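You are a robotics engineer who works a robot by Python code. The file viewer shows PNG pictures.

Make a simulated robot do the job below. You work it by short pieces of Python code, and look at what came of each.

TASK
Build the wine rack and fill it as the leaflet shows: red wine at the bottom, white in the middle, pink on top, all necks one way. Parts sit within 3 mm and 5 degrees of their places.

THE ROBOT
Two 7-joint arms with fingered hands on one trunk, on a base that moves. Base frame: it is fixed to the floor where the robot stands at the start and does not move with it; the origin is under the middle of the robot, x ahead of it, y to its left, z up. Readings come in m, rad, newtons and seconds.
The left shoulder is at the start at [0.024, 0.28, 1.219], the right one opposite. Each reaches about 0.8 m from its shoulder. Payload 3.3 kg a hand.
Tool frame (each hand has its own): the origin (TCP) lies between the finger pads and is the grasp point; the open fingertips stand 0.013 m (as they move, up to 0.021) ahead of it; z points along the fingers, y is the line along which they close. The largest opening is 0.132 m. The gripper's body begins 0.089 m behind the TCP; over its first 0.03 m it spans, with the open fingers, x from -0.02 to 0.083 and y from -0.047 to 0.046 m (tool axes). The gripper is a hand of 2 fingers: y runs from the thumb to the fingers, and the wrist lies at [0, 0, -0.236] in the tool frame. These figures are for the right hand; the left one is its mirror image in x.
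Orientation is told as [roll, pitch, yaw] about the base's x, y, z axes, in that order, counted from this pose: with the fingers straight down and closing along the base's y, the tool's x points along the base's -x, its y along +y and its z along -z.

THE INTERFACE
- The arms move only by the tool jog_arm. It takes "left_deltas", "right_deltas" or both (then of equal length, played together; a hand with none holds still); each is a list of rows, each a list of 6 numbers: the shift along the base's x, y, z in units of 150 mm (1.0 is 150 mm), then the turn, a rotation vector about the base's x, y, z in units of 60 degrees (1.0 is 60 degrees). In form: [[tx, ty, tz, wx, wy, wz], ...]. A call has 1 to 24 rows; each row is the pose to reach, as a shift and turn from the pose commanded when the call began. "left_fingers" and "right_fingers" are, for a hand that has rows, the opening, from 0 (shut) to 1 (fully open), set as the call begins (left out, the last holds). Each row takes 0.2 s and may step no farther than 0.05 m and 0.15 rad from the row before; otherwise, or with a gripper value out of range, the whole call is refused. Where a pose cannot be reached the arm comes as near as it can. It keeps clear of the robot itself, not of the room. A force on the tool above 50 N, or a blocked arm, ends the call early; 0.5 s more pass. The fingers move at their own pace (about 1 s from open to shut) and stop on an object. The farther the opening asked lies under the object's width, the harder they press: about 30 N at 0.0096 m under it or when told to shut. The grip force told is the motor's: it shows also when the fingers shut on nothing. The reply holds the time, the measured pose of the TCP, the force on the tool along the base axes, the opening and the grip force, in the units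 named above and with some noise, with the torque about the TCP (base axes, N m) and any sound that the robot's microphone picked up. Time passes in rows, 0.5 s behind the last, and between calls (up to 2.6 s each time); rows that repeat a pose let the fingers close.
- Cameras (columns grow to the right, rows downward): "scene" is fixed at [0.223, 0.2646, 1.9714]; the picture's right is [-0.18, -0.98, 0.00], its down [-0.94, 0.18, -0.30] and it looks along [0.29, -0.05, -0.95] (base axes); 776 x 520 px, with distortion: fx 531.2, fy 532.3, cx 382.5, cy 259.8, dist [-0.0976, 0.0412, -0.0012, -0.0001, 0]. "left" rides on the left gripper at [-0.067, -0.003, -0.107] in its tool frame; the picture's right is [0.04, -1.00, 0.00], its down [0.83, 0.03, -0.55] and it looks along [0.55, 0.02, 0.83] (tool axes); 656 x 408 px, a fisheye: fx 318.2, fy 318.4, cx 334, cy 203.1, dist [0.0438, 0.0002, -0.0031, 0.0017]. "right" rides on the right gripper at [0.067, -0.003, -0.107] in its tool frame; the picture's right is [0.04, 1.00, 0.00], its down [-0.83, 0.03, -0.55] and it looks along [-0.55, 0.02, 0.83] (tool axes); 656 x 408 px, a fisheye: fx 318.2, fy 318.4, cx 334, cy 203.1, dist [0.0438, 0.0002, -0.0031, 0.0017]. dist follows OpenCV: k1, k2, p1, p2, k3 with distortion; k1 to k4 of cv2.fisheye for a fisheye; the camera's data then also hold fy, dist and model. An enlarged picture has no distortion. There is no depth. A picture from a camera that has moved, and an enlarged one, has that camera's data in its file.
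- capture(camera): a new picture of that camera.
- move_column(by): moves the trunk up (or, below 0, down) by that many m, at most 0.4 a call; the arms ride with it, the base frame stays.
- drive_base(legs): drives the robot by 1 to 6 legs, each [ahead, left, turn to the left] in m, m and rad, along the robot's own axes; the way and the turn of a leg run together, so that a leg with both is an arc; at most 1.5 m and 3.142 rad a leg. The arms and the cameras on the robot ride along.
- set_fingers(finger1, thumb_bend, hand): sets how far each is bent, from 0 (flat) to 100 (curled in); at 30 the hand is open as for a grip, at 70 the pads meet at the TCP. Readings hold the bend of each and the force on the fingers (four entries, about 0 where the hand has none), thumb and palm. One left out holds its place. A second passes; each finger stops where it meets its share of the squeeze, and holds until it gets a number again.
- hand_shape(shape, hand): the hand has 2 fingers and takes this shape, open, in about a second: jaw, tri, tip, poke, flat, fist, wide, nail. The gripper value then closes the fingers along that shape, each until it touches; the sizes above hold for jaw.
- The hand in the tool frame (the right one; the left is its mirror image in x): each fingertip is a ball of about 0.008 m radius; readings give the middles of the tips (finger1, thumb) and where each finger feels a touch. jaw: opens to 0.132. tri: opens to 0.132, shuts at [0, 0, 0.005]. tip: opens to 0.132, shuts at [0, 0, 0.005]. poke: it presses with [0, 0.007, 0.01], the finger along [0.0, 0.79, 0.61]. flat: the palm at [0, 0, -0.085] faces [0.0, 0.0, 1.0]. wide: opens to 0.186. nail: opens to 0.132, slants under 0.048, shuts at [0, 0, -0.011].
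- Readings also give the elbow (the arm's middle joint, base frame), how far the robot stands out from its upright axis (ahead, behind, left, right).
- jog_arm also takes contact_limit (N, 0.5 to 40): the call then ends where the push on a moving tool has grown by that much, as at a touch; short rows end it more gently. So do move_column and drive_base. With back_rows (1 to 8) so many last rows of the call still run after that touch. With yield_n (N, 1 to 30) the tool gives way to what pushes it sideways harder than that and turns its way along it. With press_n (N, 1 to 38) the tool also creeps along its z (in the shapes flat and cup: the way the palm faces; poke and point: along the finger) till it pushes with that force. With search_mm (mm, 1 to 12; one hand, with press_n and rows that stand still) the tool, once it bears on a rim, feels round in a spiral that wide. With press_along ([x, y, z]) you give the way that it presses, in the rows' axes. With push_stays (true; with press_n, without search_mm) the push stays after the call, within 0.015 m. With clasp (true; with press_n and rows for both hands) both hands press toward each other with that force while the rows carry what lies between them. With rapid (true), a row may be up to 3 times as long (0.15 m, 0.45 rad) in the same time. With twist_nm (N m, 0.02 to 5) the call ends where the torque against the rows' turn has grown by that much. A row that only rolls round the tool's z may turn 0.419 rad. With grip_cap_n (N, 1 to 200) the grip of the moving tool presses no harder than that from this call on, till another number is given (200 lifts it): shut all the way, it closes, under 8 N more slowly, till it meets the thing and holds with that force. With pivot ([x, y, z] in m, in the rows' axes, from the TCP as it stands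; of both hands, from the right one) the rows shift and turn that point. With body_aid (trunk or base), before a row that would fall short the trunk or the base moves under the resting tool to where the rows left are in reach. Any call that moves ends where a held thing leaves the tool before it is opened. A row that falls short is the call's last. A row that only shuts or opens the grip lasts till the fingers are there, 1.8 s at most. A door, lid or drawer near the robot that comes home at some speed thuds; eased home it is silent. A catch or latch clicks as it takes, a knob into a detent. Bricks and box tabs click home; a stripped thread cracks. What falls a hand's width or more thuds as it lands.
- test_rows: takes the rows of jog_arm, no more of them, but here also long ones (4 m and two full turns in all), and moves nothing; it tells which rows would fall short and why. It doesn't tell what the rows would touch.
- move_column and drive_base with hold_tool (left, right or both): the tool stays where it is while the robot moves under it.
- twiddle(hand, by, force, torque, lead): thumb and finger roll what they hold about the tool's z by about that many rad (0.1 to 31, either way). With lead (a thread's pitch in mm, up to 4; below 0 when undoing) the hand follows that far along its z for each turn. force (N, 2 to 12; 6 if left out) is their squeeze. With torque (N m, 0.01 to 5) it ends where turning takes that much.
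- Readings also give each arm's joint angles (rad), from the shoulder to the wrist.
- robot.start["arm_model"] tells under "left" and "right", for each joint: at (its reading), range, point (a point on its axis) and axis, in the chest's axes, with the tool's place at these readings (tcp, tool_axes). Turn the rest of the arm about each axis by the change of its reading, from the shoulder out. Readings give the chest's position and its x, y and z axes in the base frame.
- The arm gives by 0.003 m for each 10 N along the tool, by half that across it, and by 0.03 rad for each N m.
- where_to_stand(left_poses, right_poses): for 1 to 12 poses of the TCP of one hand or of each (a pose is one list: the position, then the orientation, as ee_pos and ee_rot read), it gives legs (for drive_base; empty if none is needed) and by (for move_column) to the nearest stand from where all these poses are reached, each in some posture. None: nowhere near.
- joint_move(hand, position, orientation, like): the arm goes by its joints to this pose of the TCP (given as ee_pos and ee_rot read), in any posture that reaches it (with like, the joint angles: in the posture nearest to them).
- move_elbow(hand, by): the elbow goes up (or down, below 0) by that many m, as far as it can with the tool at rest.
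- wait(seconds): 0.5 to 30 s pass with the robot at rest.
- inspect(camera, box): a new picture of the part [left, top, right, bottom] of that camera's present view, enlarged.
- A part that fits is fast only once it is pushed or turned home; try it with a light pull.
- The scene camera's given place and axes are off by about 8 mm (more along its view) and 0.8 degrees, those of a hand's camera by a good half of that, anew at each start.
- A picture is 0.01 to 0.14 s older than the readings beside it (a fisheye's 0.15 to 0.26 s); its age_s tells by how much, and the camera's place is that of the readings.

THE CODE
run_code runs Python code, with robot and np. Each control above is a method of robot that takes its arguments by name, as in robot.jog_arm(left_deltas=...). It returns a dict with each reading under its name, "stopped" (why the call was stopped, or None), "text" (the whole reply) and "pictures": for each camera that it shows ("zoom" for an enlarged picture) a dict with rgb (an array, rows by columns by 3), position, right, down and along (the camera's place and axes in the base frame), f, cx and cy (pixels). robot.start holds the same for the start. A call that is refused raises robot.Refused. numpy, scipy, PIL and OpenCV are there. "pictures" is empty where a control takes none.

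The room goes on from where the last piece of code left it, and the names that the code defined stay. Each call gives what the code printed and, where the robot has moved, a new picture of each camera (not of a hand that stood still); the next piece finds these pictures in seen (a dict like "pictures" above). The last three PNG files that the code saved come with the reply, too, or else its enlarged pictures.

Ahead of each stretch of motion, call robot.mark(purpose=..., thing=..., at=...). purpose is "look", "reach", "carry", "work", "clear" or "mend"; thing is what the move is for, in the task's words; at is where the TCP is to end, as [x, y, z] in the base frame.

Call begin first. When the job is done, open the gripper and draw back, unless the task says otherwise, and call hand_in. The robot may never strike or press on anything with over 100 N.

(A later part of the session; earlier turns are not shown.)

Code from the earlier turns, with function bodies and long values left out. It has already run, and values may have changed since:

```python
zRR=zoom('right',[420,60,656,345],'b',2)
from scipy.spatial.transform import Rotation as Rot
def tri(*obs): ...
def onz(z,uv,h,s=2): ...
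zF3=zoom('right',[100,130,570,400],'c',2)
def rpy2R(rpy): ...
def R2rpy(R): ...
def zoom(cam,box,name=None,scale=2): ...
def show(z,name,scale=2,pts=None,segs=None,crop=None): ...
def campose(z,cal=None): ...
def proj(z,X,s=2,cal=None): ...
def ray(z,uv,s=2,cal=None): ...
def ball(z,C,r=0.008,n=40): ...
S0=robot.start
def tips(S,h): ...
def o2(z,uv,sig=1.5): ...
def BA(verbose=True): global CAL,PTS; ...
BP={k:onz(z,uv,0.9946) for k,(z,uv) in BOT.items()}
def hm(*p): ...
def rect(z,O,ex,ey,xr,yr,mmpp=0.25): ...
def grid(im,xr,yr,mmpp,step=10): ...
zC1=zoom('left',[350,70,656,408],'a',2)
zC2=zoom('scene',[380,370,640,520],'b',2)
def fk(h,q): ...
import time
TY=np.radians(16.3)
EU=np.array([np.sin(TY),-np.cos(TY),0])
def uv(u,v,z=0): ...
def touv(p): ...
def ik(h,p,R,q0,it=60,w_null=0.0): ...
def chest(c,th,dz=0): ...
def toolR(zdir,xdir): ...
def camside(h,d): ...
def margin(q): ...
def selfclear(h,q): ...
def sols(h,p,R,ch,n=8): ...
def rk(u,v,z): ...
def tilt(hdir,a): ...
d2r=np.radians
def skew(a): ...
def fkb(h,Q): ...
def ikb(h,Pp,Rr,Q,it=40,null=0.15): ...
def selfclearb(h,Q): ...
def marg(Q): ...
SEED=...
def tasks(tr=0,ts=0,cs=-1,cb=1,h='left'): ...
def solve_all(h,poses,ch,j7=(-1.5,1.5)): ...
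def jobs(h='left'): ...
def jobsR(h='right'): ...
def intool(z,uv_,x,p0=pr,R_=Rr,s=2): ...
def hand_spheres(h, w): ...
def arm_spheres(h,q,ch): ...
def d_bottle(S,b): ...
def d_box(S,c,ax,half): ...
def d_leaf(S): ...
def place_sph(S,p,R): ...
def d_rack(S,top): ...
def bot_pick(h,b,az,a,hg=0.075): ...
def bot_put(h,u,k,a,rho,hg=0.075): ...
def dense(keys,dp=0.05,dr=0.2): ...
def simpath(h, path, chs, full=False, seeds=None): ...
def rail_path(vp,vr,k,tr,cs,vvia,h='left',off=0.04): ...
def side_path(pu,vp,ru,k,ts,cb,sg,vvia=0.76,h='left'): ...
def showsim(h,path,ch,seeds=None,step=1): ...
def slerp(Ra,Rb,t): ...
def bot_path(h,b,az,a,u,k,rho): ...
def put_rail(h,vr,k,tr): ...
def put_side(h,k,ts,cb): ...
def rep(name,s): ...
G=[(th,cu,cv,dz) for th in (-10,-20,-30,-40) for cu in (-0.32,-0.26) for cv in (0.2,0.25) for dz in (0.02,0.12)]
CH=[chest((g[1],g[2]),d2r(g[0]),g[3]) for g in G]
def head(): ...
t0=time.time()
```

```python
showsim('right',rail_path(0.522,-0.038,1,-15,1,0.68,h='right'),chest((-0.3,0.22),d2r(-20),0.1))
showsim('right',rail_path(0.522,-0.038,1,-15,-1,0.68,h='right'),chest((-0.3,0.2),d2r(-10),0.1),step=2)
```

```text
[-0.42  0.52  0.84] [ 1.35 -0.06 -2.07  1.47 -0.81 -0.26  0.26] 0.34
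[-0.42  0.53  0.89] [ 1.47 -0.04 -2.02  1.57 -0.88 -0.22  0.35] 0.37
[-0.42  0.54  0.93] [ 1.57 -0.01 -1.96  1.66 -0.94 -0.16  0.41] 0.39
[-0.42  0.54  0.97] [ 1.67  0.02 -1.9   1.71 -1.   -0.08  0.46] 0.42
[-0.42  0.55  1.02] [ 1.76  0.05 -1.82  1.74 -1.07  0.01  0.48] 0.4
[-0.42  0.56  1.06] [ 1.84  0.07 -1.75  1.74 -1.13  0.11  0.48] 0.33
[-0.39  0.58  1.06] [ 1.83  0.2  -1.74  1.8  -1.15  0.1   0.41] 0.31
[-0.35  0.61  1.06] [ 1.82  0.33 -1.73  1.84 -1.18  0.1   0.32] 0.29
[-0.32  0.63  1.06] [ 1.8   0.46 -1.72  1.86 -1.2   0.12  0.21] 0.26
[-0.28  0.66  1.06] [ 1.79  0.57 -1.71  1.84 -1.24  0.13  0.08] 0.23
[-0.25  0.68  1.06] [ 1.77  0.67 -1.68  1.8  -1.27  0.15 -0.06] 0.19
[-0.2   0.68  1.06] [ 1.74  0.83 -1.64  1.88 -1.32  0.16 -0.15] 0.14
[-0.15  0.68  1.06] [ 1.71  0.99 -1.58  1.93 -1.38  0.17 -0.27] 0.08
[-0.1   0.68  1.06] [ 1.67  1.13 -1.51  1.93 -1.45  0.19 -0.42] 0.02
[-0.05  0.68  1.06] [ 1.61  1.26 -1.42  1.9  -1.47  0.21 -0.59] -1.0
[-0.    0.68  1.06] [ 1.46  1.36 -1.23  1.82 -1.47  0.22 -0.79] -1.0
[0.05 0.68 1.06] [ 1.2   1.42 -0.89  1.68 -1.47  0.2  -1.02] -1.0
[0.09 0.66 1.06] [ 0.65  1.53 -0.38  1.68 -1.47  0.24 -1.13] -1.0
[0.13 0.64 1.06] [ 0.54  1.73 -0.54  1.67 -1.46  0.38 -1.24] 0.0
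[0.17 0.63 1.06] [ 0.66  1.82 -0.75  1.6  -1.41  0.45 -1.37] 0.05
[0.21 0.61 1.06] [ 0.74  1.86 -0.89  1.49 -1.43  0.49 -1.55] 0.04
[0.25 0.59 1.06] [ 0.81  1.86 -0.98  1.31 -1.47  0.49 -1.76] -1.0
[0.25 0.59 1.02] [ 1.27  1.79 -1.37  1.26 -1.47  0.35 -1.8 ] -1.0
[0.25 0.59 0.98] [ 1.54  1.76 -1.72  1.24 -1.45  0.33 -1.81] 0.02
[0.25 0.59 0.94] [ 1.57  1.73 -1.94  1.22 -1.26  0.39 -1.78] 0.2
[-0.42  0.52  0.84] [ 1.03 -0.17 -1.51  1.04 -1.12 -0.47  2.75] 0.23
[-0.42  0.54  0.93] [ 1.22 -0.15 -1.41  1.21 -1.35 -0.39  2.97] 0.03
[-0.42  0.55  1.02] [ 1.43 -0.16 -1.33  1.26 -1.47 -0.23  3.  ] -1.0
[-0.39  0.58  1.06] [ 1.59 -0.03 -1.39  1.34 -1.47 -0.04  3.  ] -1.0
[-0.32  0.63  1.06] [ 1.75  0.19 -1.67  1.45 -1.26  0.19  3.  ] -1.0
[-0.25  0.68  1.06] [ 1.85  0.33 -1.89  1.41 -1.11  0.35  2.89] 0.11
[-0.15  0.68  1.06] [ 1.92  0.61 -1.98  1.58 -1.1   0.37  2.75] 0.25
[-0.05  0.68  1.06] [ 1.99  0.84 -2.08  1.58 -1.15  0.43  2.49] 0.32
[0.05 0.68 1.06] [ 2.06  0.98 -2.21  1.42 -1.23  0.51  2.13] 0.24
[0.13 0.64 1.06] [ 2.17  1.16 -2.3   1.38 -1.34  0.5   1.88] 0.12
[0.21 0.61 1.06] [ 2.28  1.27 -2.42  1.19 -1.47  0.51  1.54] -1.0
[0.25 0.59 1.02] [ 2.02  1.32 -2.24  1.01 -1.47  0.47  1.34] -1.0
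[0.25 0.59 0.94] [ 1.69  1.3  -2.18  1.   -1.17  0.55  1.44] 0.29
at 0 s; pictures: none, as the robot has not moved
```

```python
def rotkeys(Ra,Rb,sign,n=2):
    # intermediate orientations; sign chooses the sense of the roll about the tool's z
    rv=Rot.from_matrix(Rb@Ra.T).as_rotvec();ang=np.linalg.norm(rv)
    if sign*(rv@Ra[:,2])<0: rv=rv*(ang-2*np.pi)/ang
    return lambda t: Rot.from_rotvec(rv*t).as_matrix()@Ra
def bot_path(h,b,az,a,u,k,rho,sign=-1):
    p0,Ra=bot_pick(h,BP[b],d2r(az),d2r(a));p1,Rb=bot_put(h,u,k,d2r(a),d2r(rho));zc=max(1.06,p1[2]+0.05)
    f=rotkeys(Ra,Rb,sign);A=np.r_[p0[:2],1.05];B=np.r_[p1[:2],zc]
    return dense([(p0,Ra),(A,Ra),((A+B)/2,f(0.5)),(B,Rb),(p1,Rb)],0.06,0.3)
G=[(th,cu,cv,dz) for th in (0,15,30) for cu in (-0.35,-0.27,-0.19) for cv in (0.08,0.12,0.16) for dz in (0.0,)]
CH=[chest((g[1],g[2]),d2r(g[0]),g[3]) for g in G]
head();t0=time.time()
SD=np.vstack([SEED['right'][[0,1,4]]+[0,0,0,0,0,0,a] for a in (-2.3,)])
for h,b,azs,u,k in (('right','redN',(0,15),-0.08,0),('right','redM',(0,),0,0),('right','redR',(-45,),0.08,0),('right','whL',(-30,10),-0.08,1),('right','whR',(0,),0,1),('right','pinkN',(-30,),-0.08,2),('right','pinkR',(0,),0,2),('right','pinkL',(-30,0),0.08,2)):
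  for az in azs:
    for a,rho in ((45,0),(55,0)):
        rep('%s %s az%d a%d r%d'%(h[0],b,az,a,rho),simpath(h,bot_path(h,b,az,a,u,k,rho),CH,seeds=SD))
print(time.time()-t0)
def pick_rail(h,vp,tr):
    s=1 if h=='left' else -1;R=toolR(tilt(s*EU,d2r(tr)),camside(h,-s*EU))
    return dense([(uv(-0.46-s*0.04,vp,1.06),R),(uv(-0.46-s*0.04,vp,0.845),R)],0.08)
def pick_side(h,vp,ts):
    s=1 if h=='left' else -1;R=toolR(tilt(s*EU,d2r(ts)),camside(h,s*EU));u=-0.541 if h=='left' else -0.38
    return dense([(uv(u,vp-0.05,1.08),R),(uv(u,vp,0.93),R),(uv(u,vp,0.88),R)],0.08)
G=[(th,cu,cv,dz) for th in (-10,-4,3) for cu in (-0.42,-0.32) for cv in (0.15,0.2,0.26) for dz in (-0.05,0.03)]
CH=[chest((g[1],g[2]),d2r(g[0]),g[3]) for g in G];head()
for h in ('left','right'):
    for vp in (0.45,0.54,0.63): rep('%s rail %.2f'%(h,vp),simpath(h,pick_rail(h,vp,20),CH))
    for vp in (0.733,0.769,0.805):
        for ts in ((0,20) if h=='left' else (30,)): rep('%s side %.2f t%d'%(h,vp,ts),simpath(h,pick_side(h,vp,ts),CH))
```

```text
0   0   0   0   0   0   0   0   0  15  15  15  15  15  15  15  15  15  30  30  30  30  30  30  30  30  30
                           -35 -35 -35 -27 -27 -27 -19 -19 -19 -35 -35 -35 -27 -27 -27 -19 -19 -19 -35 -35 -35 -27 -27 -27 -19 -19 -19
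                             8  12  16   8  12  16   8  12  16   8  12  16   8  12  16   8  12  16   8  12  16   8  12  16   8  12  16
                             0   0   0   0   0   0   0   0   0   0   0   0   0   0   0   0   0   0   0   0   0   0   0   0   0   0   0
r redN az0 a45 r0            .   .   .   .   .   .   .   .   .  18   .   .   0   .   .   .   .   .   4  18   .   1   .   .   .   .   .
r redN az0 a55 r0            .   .   .   .   .   .   .   .   .   0   .   .   .   .   .   .   .   .   .   7   .   .   .   .   .   .   .
r redN az15 a45 r0           .   .   .   .   .   .   .   .   .   0   .   .   .   .   .   .   .   .   1   .   .   .   .   .   .   .   .
r redN az15 a55 r0           .   .   .   .   .   .   .   .   .   .   .   .   .   .   .   .   .   .   .   .   .   .   .   .   .   .   .
r redM az0 a45 r0            0   .   .  11   4   .   5   .   .  16  14   7  13  13   4   .   .   .   . -24  19  -5   5   2   .   .   .
r redM az0 a55 r0            3   0   .   8   0   .   .   .   .   7   8  12   3   6   .   .   .   .   .   .   9   .   4   3   .   .   .
r redR az-45 a45 r0          .   .   .   1   .   .  12   5   .   .  12   4  21  15   8  23  18  13   .   .   .   .   .  20 -22  25  22
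r redR az-45 a55 r0          .   .   .   4   0   .  20  12   .   . -24   4  15  16  13  26  25  22   .   .   .   .   .   7   .  14  25
r whL az-30 a45 r0          15  12   9  38  33  22  34  29  10  25  22  19  32  39  40   7  32  38   . -21  25   .   .  24   .   .   3
r whL az-30 a55 r0          24  24  19  36  28  20  35  29  24  28  28  28  44  46  45  29  43  43   .  -8  28   .  16  36   .   .  17
r whL az10 a45 r0           15  12   9  14  15  14  10   9   4  24  16  16  11  14  15   .   .   .   .   6  19   .   .   .   .   .   .
r whL az10 a55 r0            8   6   8   5   7  11   7   5   .  28  14   7  19  11   4   .   0   .   .  18  28   .   .   4   .   .   .
r whR az0 a45 r0             0   .   .  16  13  10  19  21  13  18  13   7  25  22  19  20  19  21   .  24  20  26  27  25   7  19  20
r whR az0 a55 r0             3   0   .  24  18   .  11  10   9  18  15  12  28  28  25  27  15  12   .   .  19   .  28  28  20  29  24
r pinkN az-30 a45 r0         .   .   .   .   .   .   .   .   .  22   5   .  19   1   .  26   9   .  31  31  21  37  33  15  31  35  19
r pinkN az-30 a55 r0         .   .   .   .   .   .   .   .   .  15   0   .   9   .   .  15   .   .   .  29  14  18  23   6  27  26   8
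r pinkR az0 a45 r0           1   .   .  24  25  21  33  30  22   .  15  10   .  29  29   .  16  32   .   . -25   .   . -15   .   .   .
r pinkR az0 a55 r0           2   0   0  26  23  12  32  25  17  14  14  12  12  30  33 -24  32  41   .   .  15   .   .  22   .   .   1
r pinkL az-30 a45 r0         .   .   .   .   .   .   .   .  23   .   . -22   .   .   .   .   .   .   .   .   .   .   .   .   .   .   .
r pinkL az-30 a55 r0         .   .   . -21   0   0   .  20  13   .   .   2   .   .   2   .   .   .   .   .   .   .   .   .   .   .   .
r pinkL az0 a45 r0           .   .   .   .   .   .   .   .   .   .   .   3   .   .   .   .   .   .   .   .   .   .   .   .   .   .   .
r pinkL az0 a55 r0           .   .   . -25   0   0   .   .  10   .   .   2   .   .   .   .   .   .   .   .   .   .   .   .   .   .   .
4.052761793136597
                           -10 -10 -10 -10 -10 -10 -10 -10 -10 -10 -10 -10  -4  -4  -4  -4  -4  -4  -4  -4  -4  -4  -4  -4   3   3   3   3   3   3   3   3   3   3   3   3
                           -42 -42 -42 -42 -42 -42 -32 -32 -32 -32 -32 -32 -42 -42 -42 -42 -42 -42 -32 -32 -32 -32 -32 -32 -42 -42 -42 -42 -42 -42 -32 -32 -32 -32 -32 -32
                            15  15  20  20  26  26  15  15  20  20  26  26  15  15  20  20  26  26  15  15  20  20  26  26  15  15  20  20  26  26  15  15  20  20  26  26
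                            -5   3  -5   3  -5   3  -5   3  -5   3  -5   3  -5   3  -5   3  -5   3  -5   3  -5   3  -5   3  -5   3  -5   3  -5   3  -5   3  -5   3  -5   3
left rail 0.45              52  49  31  32   7   7  43  44  21  21   .   .  40  41  19  20   .   .  30  30   7   7   .   .  26  26   5   5   .   .  14  15   .   .   .   .
left rail 0.54              48  44  50  48  44  44  43  43  43  44  34  35  47  46  49  48  32  32  38  43  39  43  21  21  45  46  42  43  17  17  31  38  32  33   5   5
left rail 0.63              13   0  36  34  49  46  16  16  41  40  43  44  35  35  46  44  48  47  32  37  38  42  38  43  42  42  44  45  45  46  32  39  31  38  31  37
left side 0.73 t0            .   .   .   .   .   .   .   .   .   .  11   7   .   .   .   .  10   6   .   .   .   .   9   9   .   .   0   .   6   6   .   .   4   4   6   8
left side 0.73 t20           .   .   .   .  21  22   .   .   .   .  20  21   .   .   6 -10  18  22   .   .  10  -4  17  22   .   .  16  19  15  14   .   .  13  17  13  20
left side 0.77 t0            .   .   .   .   .   .   .   .   .   .   .   .   .   .   .   .   .   .   .   .   .   .   9   5   .   .   .   .   7   5   .   .   .   .   5   7
left side 0.77 t20           .   .   .   .   4   .   .   .   .   .   8   .   .   .   .   .  19  13   .   .   .   .  17  18   .   .   3   .  16  20   .   .   7  -7  13  19
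left side 0.81 t0            .   .   .   .   .   .   .   .   .   .   .   .   .   .   .   .   .   .   .   .   .   .   .   .   .   .   .   .   .   .   .   .   .   .   2   3
left side 0.81 t20           .   .   .   .   .   .   .   .   .   .   .   .   .   .   .   .  -4   .   .   .   .   .   0   .   .   .   .   .  17  10   .   .   .   .  14  15
right rail 0.45             31  31  14  15   .   .  36  33  29  30   .  20  43  44  26  26   .   8  26  25  24  22   .  15  45  43  38  39   .  19  16  15  15  15   .   9
right rail 0.54             47  46  45  46  24  25  36  33  36  34  33  31  49  47  50  47  36  37  23  21  27  25  27  24  39  35  44  41  44  43   4   .  13  11  16  15
right rail 0.63             44  44  45  46  47  46  18  16  33  31  37  34  37  36  47  46  49  47   .   .  14  10  26  23  11   7  31  29  41  38   .   .   .   .   8   5
right side 0.73 t30         14  -3  17  19   .   0   .   .  16  12   6   1 -18   .  22  19   5   6   .   .   2   .   7   7   .   .   1   .  16  19   .   .   .   .  16   5
right side 0.77 t30          .   .  20  12   9  10   .   .   0   .   9  10   .   .  -1   .  18  19   .   .   .   .  18   3   .   .   .   .  24   7   .   .   .   .   0   .
right side 0.81 t30          .   .  -8   .  20  21   .   .   .   .  17   0   .   .   .   .  22   5   .   .   .   .   0   .   .   .   .   . -13   .   .   .   .   .   .   .
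at 0 s; pictures: none, as the robot has not moved
```

```python
G=[(th,cu,cv,dz) for th in (0,10) for cu in (0.14,0.2,0.26) for cv in (0.12,0.17) for dz in (0.0,0.08,0.16)]
CH=[chest((g[1],g[2]),d2r(g[0]),g[3]) for g in G]
head();t0=time.time()
for k in (0,2):
    rep('L rail back k%d'%k,simpath('left',put_rail('left',0.038,k,20),CH))
    rep('R rail front k%d'%k,simpath('right',put_rail('right',-0.038,k,20),CH))
    rep('L side k%d t20'%k,simpath('left',put_side('left',k,20,1),CH))
    rep('R side k%d t30'%k,simpath('right',put_side('right',k,30,1),CH))
def bp(h,*a): return np.maximum(simpath(h,bot_path(h,*a,sign=-1),CH),simpath(h,bot_path(h,*a,sign=1),CH))
for h,b,az,u,k in (('right','redR',-45,0.08,0),('left','redR',90,-0.08,0),('left','redN',45,0.08,0),('left','redN',60,0,0),('left','redM',45,0,0),('right','whFar',-30,0.08,1),('left','whL',45,0,1),('left','whR',60,-0.08,1),('left','pinkN',45,0.08,2),('left','pinkL',30,0,2),('left','pinkR',45,-0.08,2)):
    for a,rho in ((45,20),(55,20)):
        rho=rho if h=='left' else -10
        rep('%s %s az%d a%d'%(h[0],b,az,a),bp(h,b,az,a,u,k,rho))
print(time.time()-t0)
```

```text
0   0   0   0   0   0   0   0   0   0   0   0   0   0   0   0   0   0  10  10  10  10  10  10  10  10  10  10  10  10  10  10  10  10  10  10
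                            14  14  14  14  14  14  20  20  20  20  20  20  26  26  26  26  26  26  14  14  14  14  14  14  20  20  20  20  20  20  26  26  26  26  26  26
                            12  12  12  17  17  17  12  12  12  17  17  17  12  12  12  17  17  17  12  12  12  17  17  17  12  12  12  17  17  17  12  12  12  17  17  17
                             0   8  16   0   8  16   0   8  16   0   8  16   0   8  16   0   8  16   0   8  16   0   8  16   0   8  16   0   8  16   0   8  16   0   8  16
L rail back k0               .   .   .  15   .   . -10   .   .  38  18   .   9   .   .  41  38   .  26  -9   .  44  42  -9  40  20   .  44  44  28  40  39 -20  40  44  43
R rail front k0             42  40   0  45  44  44  41  35   .  46  44  38  23   6   .  36  31   8  25  -7   .  42  37   0   6   .   .  28  18   .   .   .   .   6   .   .
L side k0 t20               23  20  18  25  21  16  24  24  23  26  24  20  24  24  26  25  24  22  28  26  24  30  27  21  25  25  25  27  25  22  20  22  25  21  21  21
R side k0 t30               27  28  34  26  24  24  28  26  28  28  23  19  26  23  23  27  21  14  34  36  42  32  31  33  31  31  32  30  27  25  20  19  16  24  20  20
L rail back k2               .   .   .  17  21  17   4  13  -3  38  42  40  12  26  14  40  44  49  27  36  30  46  46  50  38  42  48  46  46  50  35  40  48  44  45  50
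R rail front k2             41  44  49  49  47  52  43  46  46  52  49  52  25  28  25  40  42  40  26  30  26  46  47  47  10  13   8  30  33  30   .   .   .  11  12   8
L side k2 t20               24  30  32  33  35  34  32  35  36  33  36  36  30  34  36  30  34  35  34  34  34  37  38  35  32  33  33  32  36  33  25  30  34  25  30  32
R side k2 t30               34  38  41  33  36  37  36  38  40  36  38  37  36  37  37  36  37  35  41  45  48  40  43  45  36  40  39  41  42  42  17  21  21  28  27  25
r redR az-45 a45            15  17  10   7  14   1   .   .   .   .   .   .   .   .   .   .   .   .   1   0   .   0   2   .   .   .   .   .   .   .   .   .   .   .   .   .
r redR az-45 a55            23  23   1  13  14  18   5   2   .   .   0   .   .   .   .   .   .   .  12  11   .   8  11   .   .   .   .   .   .   .   .   .   .   .   .   .
l redR az90 a45             24  13  12  14   0   .  30  20  17  19   0   .  33  28  12  11   4  19  19   3   .  10   .   .  19   2   1   4   .   .  11   8  29   .   .   .
l redR az90 a55             41  38   6  34  24  22  38  37   0  34  31  32  38  36   .  24  26  21  35  28  30  27  17   2  34  31  33  13  15   5  24  26  20   1   4  18
l redN az45 a45              .   .   .   .   .   .   4   .   .   .   .   .  10   7   8   .   .   .   .   .   .   .   .   .   .   .   .   .   .   .   .   .   .   .   .   .
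l redN az45 a55              .   .   .   .   .   .  10  13   7   .   .   7  17  23  29   .   2  17   .   .   0   .   .   .   .   .  14   .   .   .   0   .  18   .   .   0
l redN az60 a45              8   .   .   .   .   .  20  17  33   .   .   .   7  20  38   .   0   .   .   .   .   .   .   .   .   .   .   .   .   .   .   .   0   .   .   .
l redN az60 a55             20  18  15   0   5  10  28  31  36   7  10  22  26  35  32  11  13  25   2   6  20   .   .   3   8   1  23   .   .   4   8   .  17   .   .   .
l redM az45 a45             10  23   0   4  10   .  22  13  33  13   8  25  29  20  37  11   0  27  13  10  23   .   .   .  10   4  30   .   .   .  10   4  27   .   .   .
l redM az45 a55             22  20  17  16  13  16  35  36  36  19  22  22  38  38  13  21  24  31  17  22  28   .   1   3   8  19  31   .   .   4   0   8  19   0   .   6
r whFar az-30 a45           38  39  54  17  21  33  35  31  47  30  20  38  32  26  45  26  16  44  47  51  32  39  40  51  41  43  41  36  29  46  25  27  35  21  19  40
r whFar az-30 a55           42  45  50  31  33  43  41  41  48  27  34  35  39  37  41  26  30  27  50  53  25  46  47  50  43  43  36  43  41  45  24  24  31  25  26  28
l whL az45 a45              15  24  24   7  29  30  29  29  -7  20  14  43  40  27   .  27  21  18  22  29  41   8  12   .  31  20  43  14  11   0  27  22   9   5   9   .
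l whL az45 a55              22  23   6  20  21  24  40  40   .  35  31  31  44  14   .  36  37 -24  34  32  37  24  25  21  38  38  24  19  22  24  37  37   .   9  16  19
l whR az60 a45              31  39  37  24  15   6  38  36  43  24  21  22  33  38  22  11  17  29  32  20  15  19  11   .  23  21  36   4  10   .  11  17  32   .   .   .
l whR az60 a55              42  41  35  38  37  40  45  46  24  35  36  38  46  48 -12  24  26  37  38  37  37  26  27  23  34  35  43  13  16  27  23  26  37   1   4  18
l pinkN az45 a45             .   .   .   .   .   .   .   0  16   .   .   .   3   6  22   .   .   0   .   .   .   .   .   .   .   .   .   .   .   .   .   .   1   .   .   .
l pinkN az45 a55             .   .   0   .   .   .   .   5  16   .   .   4   7  13  25   .   .   8   .   .   2   .   .   .   .   .   5   .   .   .   .   .   9   .   .   .
l pinkL az30 a45            17   .   .   9  19   . -19   .   .  25  17   .   .   .   .  24   .   .  26  23   .  15   9  14  38  10   .  23  19  -2  16   .   .  10  10   .
l pinkL az30 a55            25   .   .  22  21   .   4   .   .  39  15   .   .   .   .  29   .   .  37  35   .  32  28  16  44   4   .  29  27   .  21   .   .  20  13   .
l pinkR az45 a45            38  31   .  30  24  33  43  26   .  24  26  25  33   3   .  11  12   2  40  33  30  23  20  13  23  24  21   4   5  12  11  12  -7   .   .   4
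l pinkR az45 a55            46  35   .  44  40  23  47  25   .  34  34  10  45  -3   .  23  23   .  43  40  20  30  30  35  33  33   2  13  13  21  23  23   .   1   1   9
17.90570330619812
at 0 s; pictures: none, as the robot has not moved
```

```python
for h_ in (0.05,0.15,0.25):
    print(h_,'Rcam front',onz(zF3,(770,35),h_),onz(zF3,(680,41),h_),'scene front',onz(zC2,(600,208),h_),onz(zC2,(430,228),h_),'left',onz(zC2,(70,600),h_),onz(zC2,(80,750),h_),'corner',onz(zC2,(100,335),h_),onz(zC2,(870,215),h_))
    print('   Lcam left',onz(zC1,(371,240),h_),onz(zC1,(365,210),h_))
# legs: line through the floor point, second point at 0.5 m on the assumption of a lean in v only / u only
for nm,z,a,b in (('left leg',zF3,(1106,64),(1310,68)),('right leg',zF3,(497,233),(400,340))):
    print(nm,touv(onz(z,a,0)),[touv(onz(z,b,h_)).round(3) for h_ in (0.2,0.3,0.4,0.5,0.6)])
print(touv(onz(zRR,(437,77),0)),touv(onz(zRR,(498,62),0)),[touv(onz(zRR,(830,88),h_)).round(3) for h_ in (0.3,0.4,0.5,0.6)])
print('rung',[touv(onz(zRR,(547,95),h_)).round(3) for h_ in (0.1,0.15,0.2,0.25)])
```

```text
0.05 Rcam front [0.2504 0.1532 0.05  ] [0.2624 0.0149 0.05  ] scene front [ 0.2573 -0.1076  0.05  ] [ 0.2646 -0.003   0.05  ] left [0.0968 0.2518 0.05  ] [0.016  0.2613 0.05  ] corner [0.2399 0.2061 0.05  ] [ 0.2234 -0.2684  0.05  ]
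   Lcam left [-0.0865  0.2477  0.05  ] [-0.0051  0.265   0.05  ]
0.15 Rcam front [0.2523 0.1388 0.15  ] [0.2633 0.0121 0.15  ] scene front [ 0.2555 -0.0878  0.15  ] [0.2624 0.0113 0.15  ] left [0.1034 0.2527 0.15  ] [0.0269 0.2617 0.15  ] corner [0.239  0.2094 0.15  ] [ 0.2234 -0.2402  0.15  ]
   Lcam left [-0.04    0.2597  0.15  ] [0.034  0.2754 0.15  ]
0.25 Rcam front [0.2542 0.1244 0.25  ] [0.2641 0.0093 0.25  ] scene front [ 0.2537 -0.068   0.25  ] [0.2602 0.0256 0.25  ] left [0.11   0.2537 0.25  ] [0.0377 0.2622 0.25  ] corner [0.2381 0.2128 0.25  ] [ 0.2233 -0.212   0.25  ]
   Lcam left [0.0065 0.2716 0.25  ] [0.0731 0.2858 0.25  ]
left leg [-0.6092  0.461   0.    ] [array([-0.767,  0.503,  0.2  ]), array([-0.684,  0.479,  0.3  ]), array([-0.602,  0.456,  0.4  ]), array([-0.519,  0.432,  0.5  ]), array([-0.437,  0.409,  0.6  ])]
right leg [0.4581 0.4613 0.    ] [array([0.63 , 0.553, 0.2  ]), array([0.579, 0.525, 0.3  ]), array([0.528, 0.496, 0.4  ]), array([0.476, 0.468, 0.5  ]), array([0.425, 0.44 , 0.6  ])]
[-0.6084  0.4607  0.    ] [-0.6732  0.4627  0.    ] [array([-0.769,  0.505,  0.3  ]), array([-0.677,  0.479,  0.4  ]), array([-0.586,  0.453,  0.5  ]), array([-0.495,  0.426,  0.6  ])]
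rung [array([-0.666,  0.49 ,  0.1  ]), array([-0.633,  0.48 ,  0.15 ]), array([-0.6 ,  0.47,  0.2 ]), array([-0.566,  0.46 ,  0.25 ])]
at 0 s; pictures: none, as the robot has not moved
```

```python
ST=dict(S0);LOG=[]
def upd(r):
    for k,v in r.items():
        if k not in ('pictures','text'): ST[k]=v
    LOG.append({k:v for k,v in r.items() if k!='pictures'});return r
def pose(h): return np.array(ST[h+'_ee_pos']),rpy2R(ST[h+'_ee_rot'])
def stand():
    x,y,a=ST['robot x, y, heading'];t=touv(np.array([x,y,0]));return round(t[0],4),round(t[1],4),round(np.degrees(TY-a),2)
def chnow(): return np.array(ST['chest position']),np.array(ST['chest axes']).T
def leg_to(u,v,th,frm=None):
    x,y,a=ST['robot x, y, heading'] if frm is None else (*uv(frm[0],frm[1])[:2],TY-d2r(frm[2]))
    d=uv(u,v)[:2]-[x,y];phi=TY-d2r(th)-a;b=a+phi/2;k=1 if abs(phi)<1e-6 else (phi/2)/np.sin(phi/2)
    return [float(k*(d[0]*np.cos(b)+d[1]*np.sin(b))),float(k*(-d[0]*np.sin(b)+d[1]*np.cos(b))),float(phi)]
def brief(r,hs=('left','right')):
    print('t',r.get('t'),'stopped',r['stopped'],'stand',stand(),'chest z',ST['chest position'][2],[ (k,r[k]) for k in r if 'sound' in k or 'heard' in k])
    for h in hs:
        print(' ',h,'uvz',touv(pose(h)[0]),'F',ST[h+'_ft_force'],'T',ST[h+'_ft_torque'],'w',ST[h+'_width'],'grip',ST[h+'_finger_force'],'q',np.round(ST[h+'_joint angles'],2))
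L=leg_to(-0.40,0.135,0);print(L)
robot.mark(purpose='reach',thing='first two rails',at=[float(x) for x in uv(-0.5,0.63,0.845)])
r=upd(robot.drive_base(legs=[L]));print(r['text']);brief(r)
```

```text
[0.07695306306019742, 0.41822154966254266, 0.2824886680750757]
t: 2.7
left_ee_pos: [0.2598, 0.8846, 1.051]
left_ee_rot: [0.0, 0.001, 0.278]
left_ft_force: [0.2, -0.1, -1.5]
left_ft_torque: [0.04, -0.01, -0.03]
left_width: 0.1316
left_finger_force: 0.1
left_shape: jaw
left_bend: [30.0, 30.0]
left_finger forces: [0.0, 0.0, 0.0, 0.1, 0.0, 0.0]
left_fingertips: [[0.0006, 0.074, 0.0052], [-0.0004, -0.0745, 0.0048]]
left_joint angles: [2.407, 0.866, -2.192, 1.883, -1.463, 0.482, -2.26]
left_elbow: [0.0549, 0.9373, 1.3594]
right_ee_pos: [0.3565, 0.5015, 1.1334]
right_ee_rot: [0.001, 0.001, 0.28]
right_ft_force: [0.2, 0.2, -0.2]
right_ft_torque: [0.04, -0.03, 0.02]
right_width: 0.1319
right_finger_force: 0.1
right_shape: jaw
right_bend: [30.0, 30.0]
right_finger forces: [0.1, 0.1, 0.0, 0.1, 0.0, 0.0]
right_fingertips: [[0.0001, 0.0741, 0.0046], [0.0005, -0.0744, 0.0055]]
right_joint angles: [2.368, -0.185, -1.785, 1.285, -1.463, 0.833, 1.429]
right_elbow: [0.2924, 0.2937, 1.413]
trunk travel left (down, up): [-0.5, 0.261]
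robot x, y, heading: [0.0182, 0.4225, 0.281]
stands out: [0.45, 0.287, 0.563, 0.34]
chest position: [0.025, 0.424, 1.2182]
chest axes: [[0.9612, 0.2749, -0.0229], [-0.275, 0.9615, -0.001], [0.0217, 0.0072, 0.9997]]
t 2.7 stopped None stand (np.float64(-0.4004), np.float64(0.1361), np.float64(0.2)) chest z 1.2182 []
  left uvz [-0.7761  0.4976  1.051 ] F [0.2, -0.1, -1.5] T [0.04, -0.01, -0.03] w 0.1316 grip 0.1 q [ 2.41  0.87 -2.19  1.88 -1.46  0.48 -2.26]
  right uvz [-0.3813  0.4829  1.1334] F [0.2, 0.2, -0.2] T [0.04, -0.03, 0.02] w 0.1319 grip 0.1 q [ 2.37 -0.18 -1.78  1.28 -1.46  0.83  1.43]
at 3 s; pictures: scene, right, left
```

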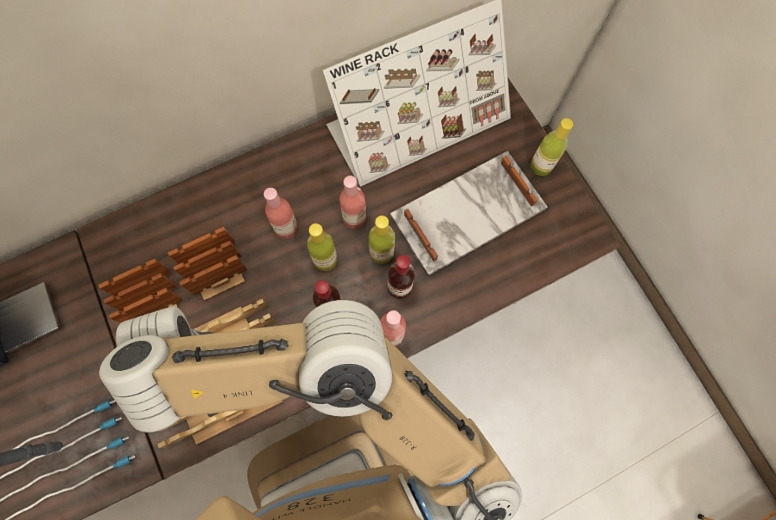

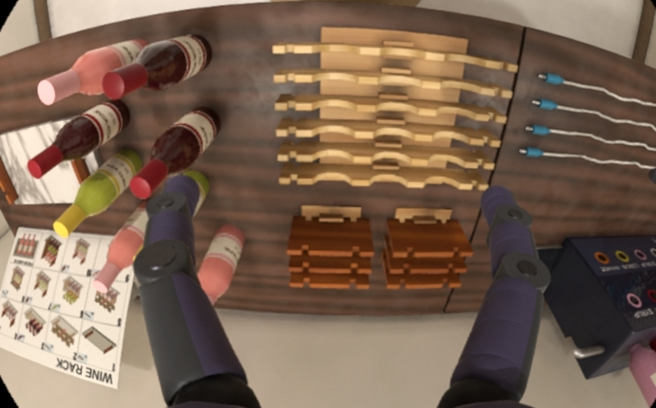

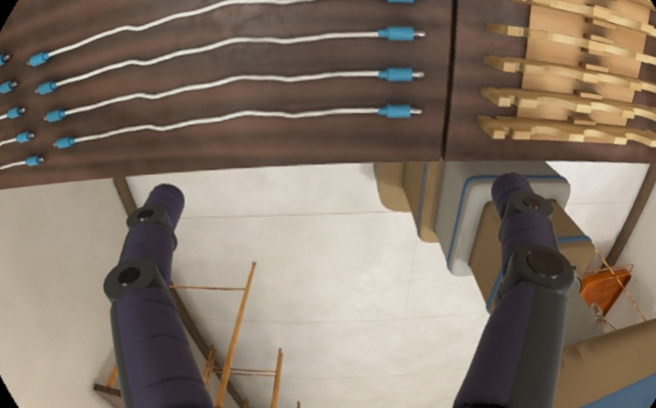

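```python
zR1=zoom('right',[262,15,530,300],'a',2)
zL1=zoom('left',[430,0,656,160],'b',2)
zM=zoom('right',[480,150,656,408],'c',2)
zR1b=zoom('right',[20,20,260,310])
```

```text
at 3 s; pictures: a.png, b.png, c.png
```

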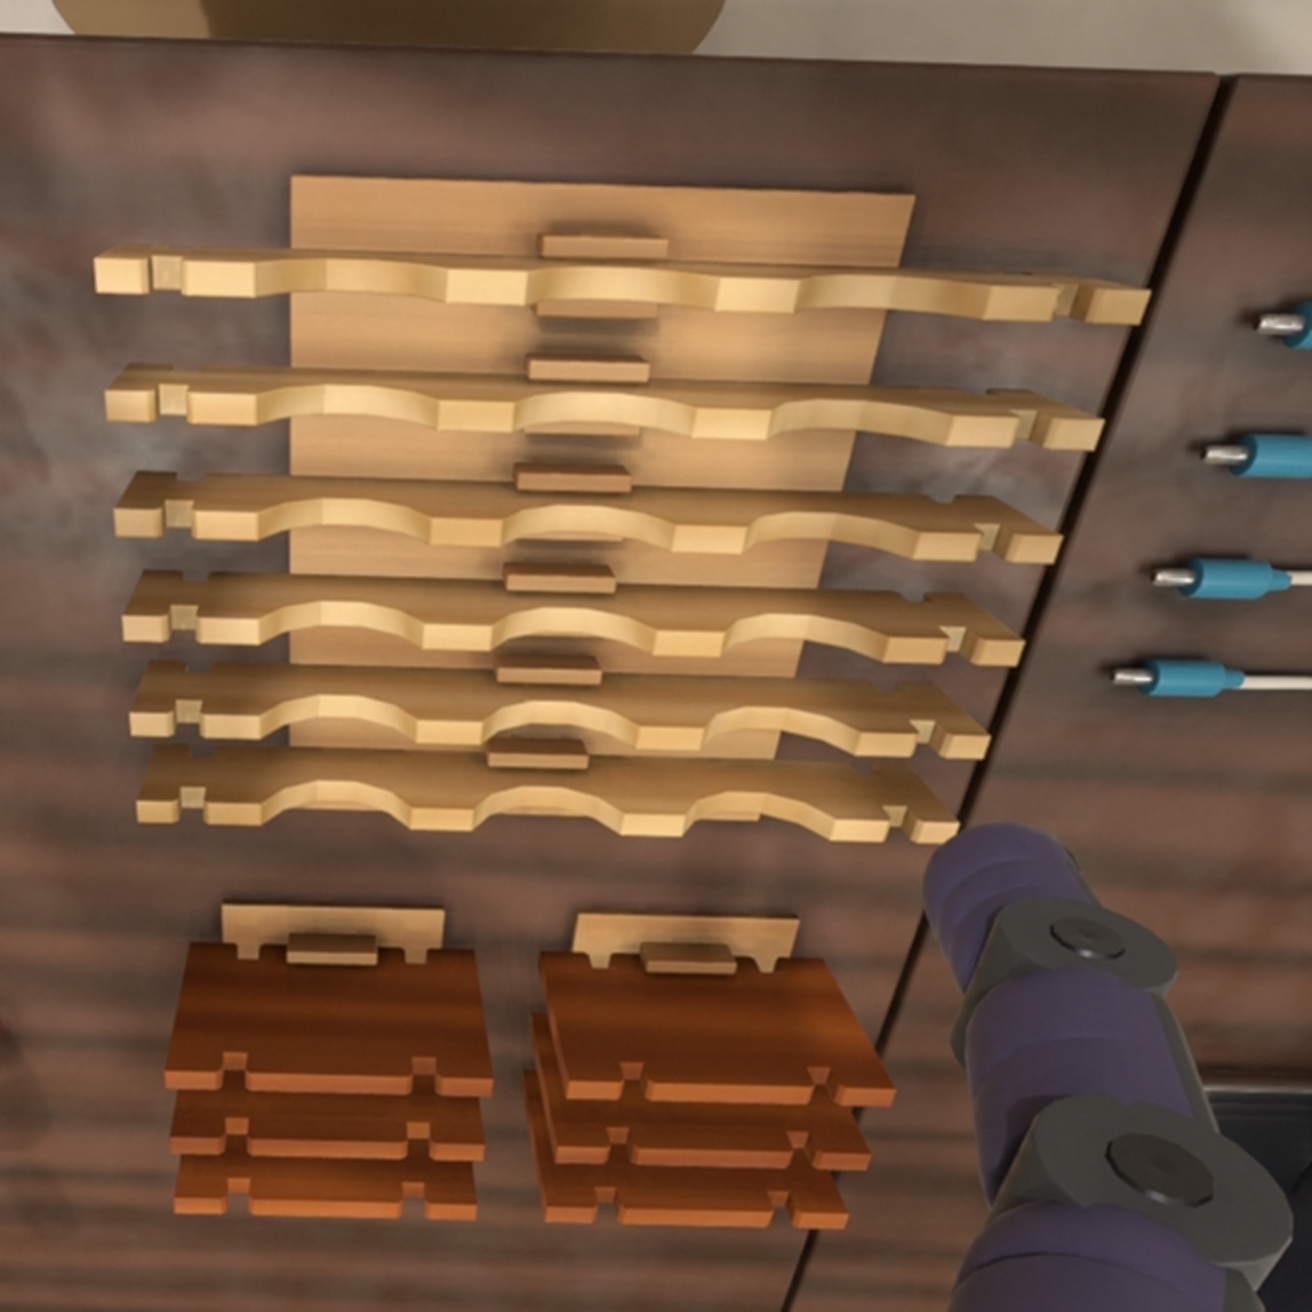

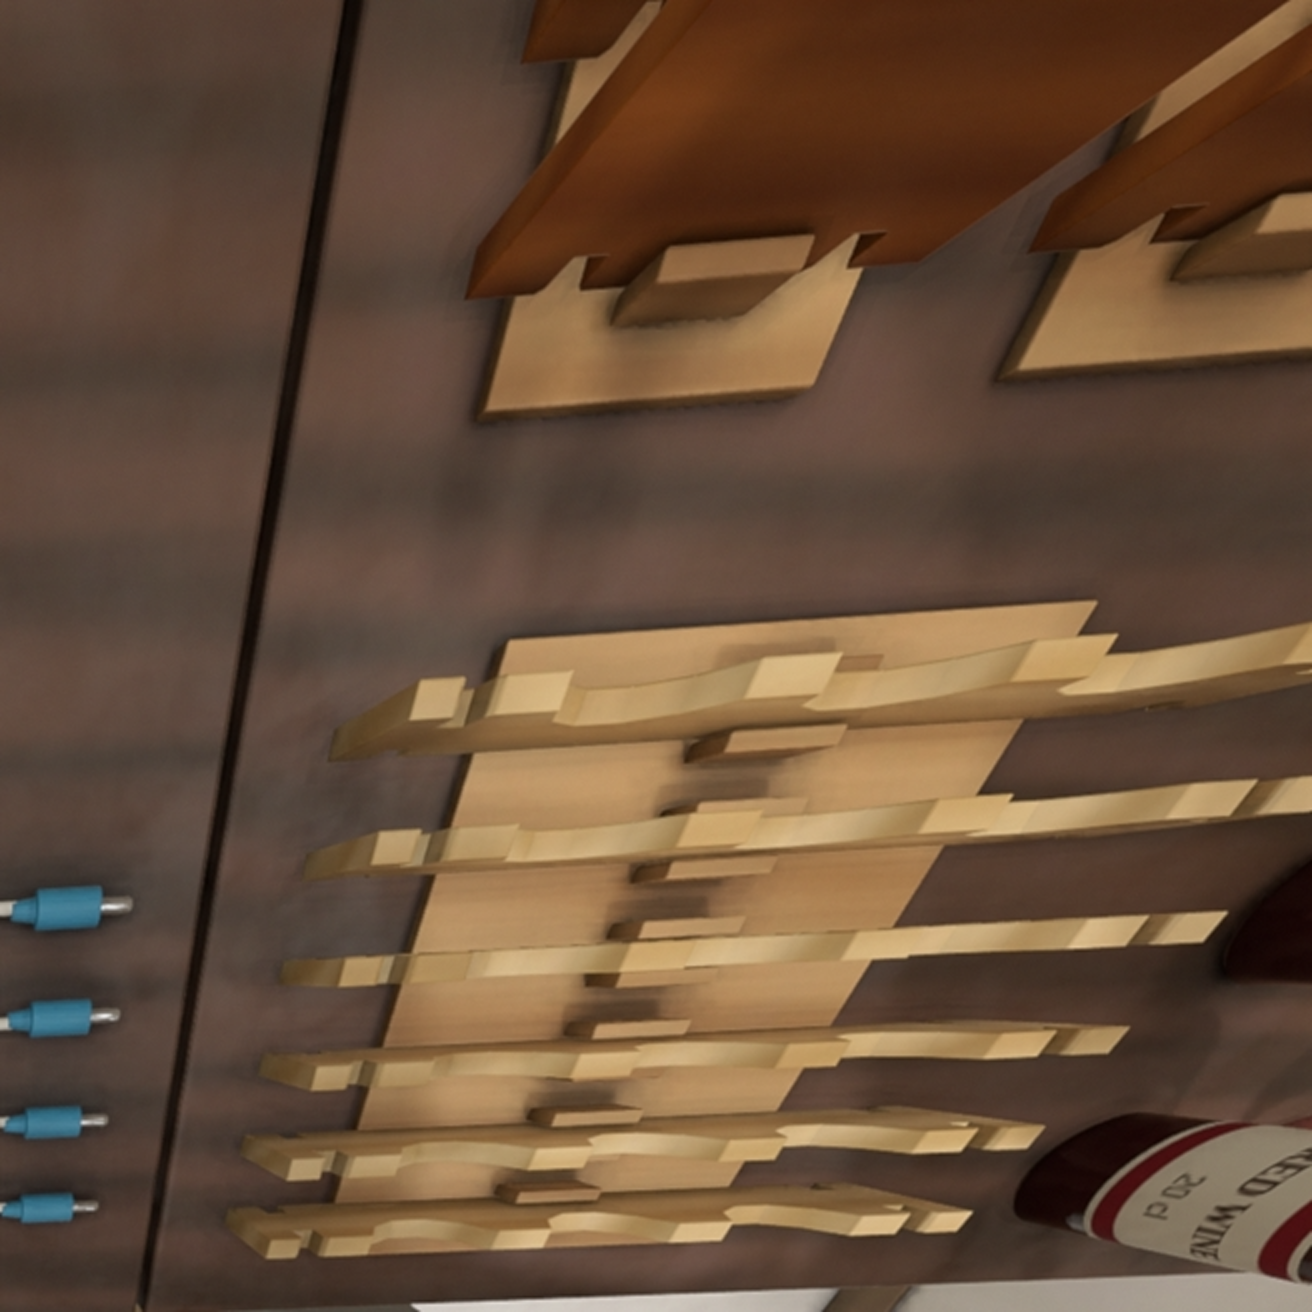

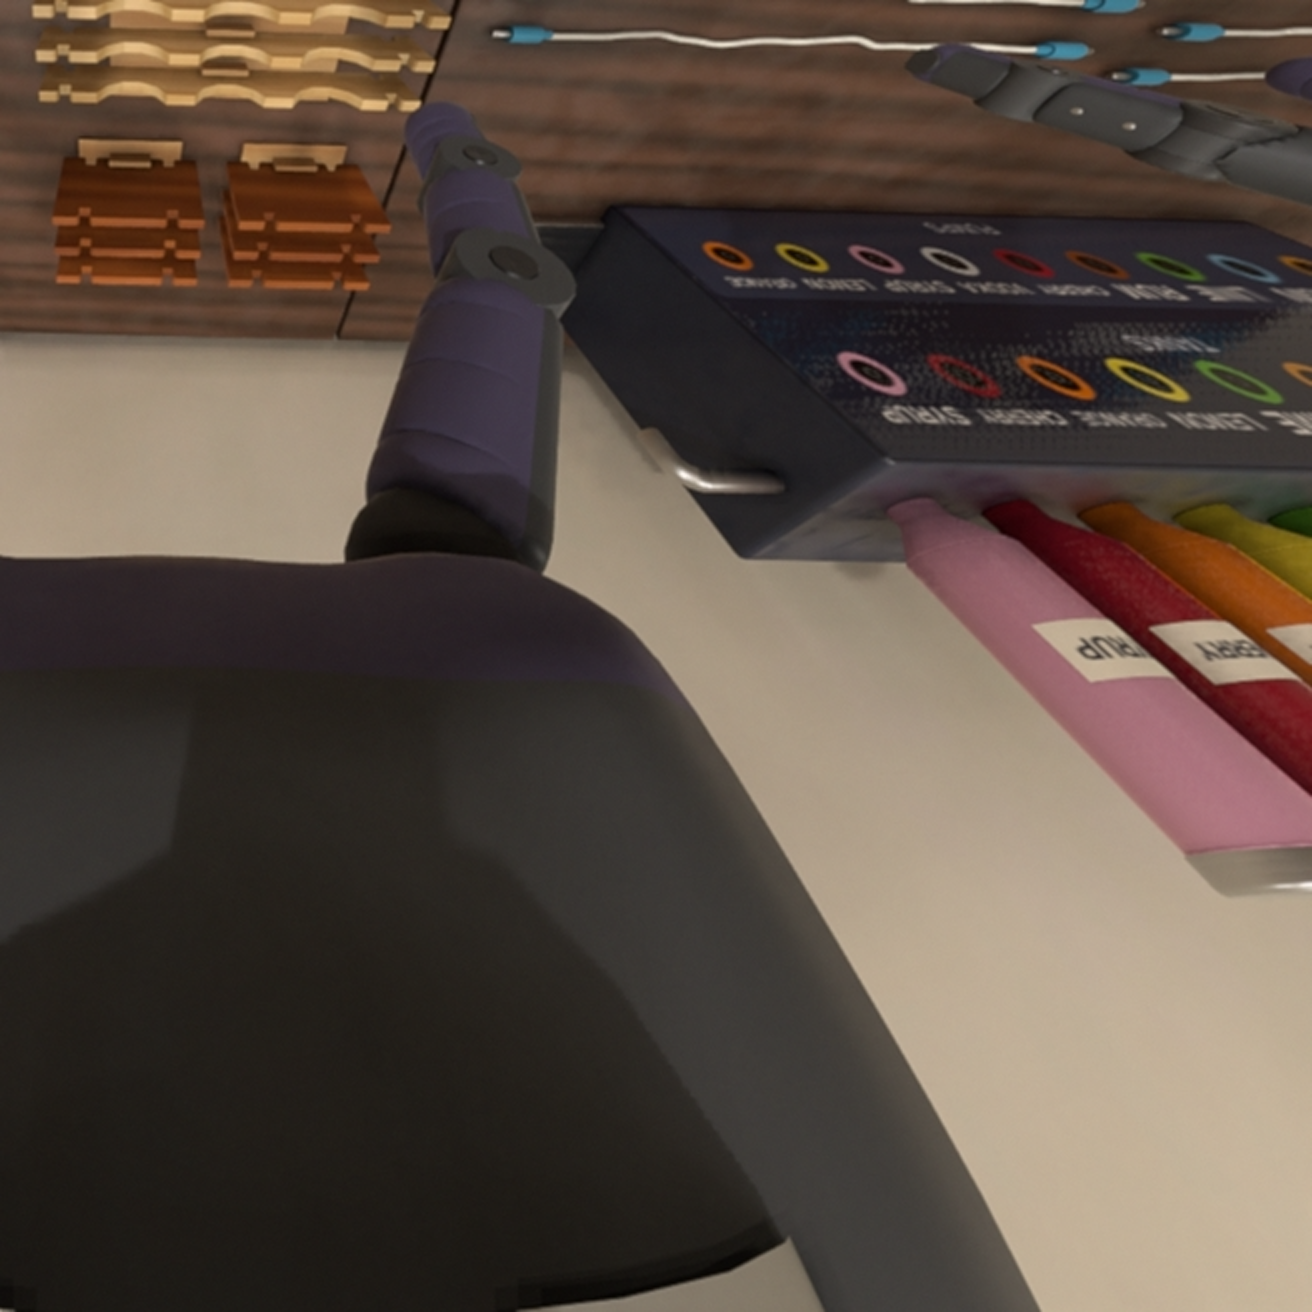

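```python
from matplotlib.path import Path as MPath
```

```text
Traceback (most recent call last):
  File "code33", line 2, in <module>
    from matplotlib.path import Path as MPath
ModuleNotFoundError: No module named 'matplotlib'
at 3 s; pictures: none, as the robot has not moved
```

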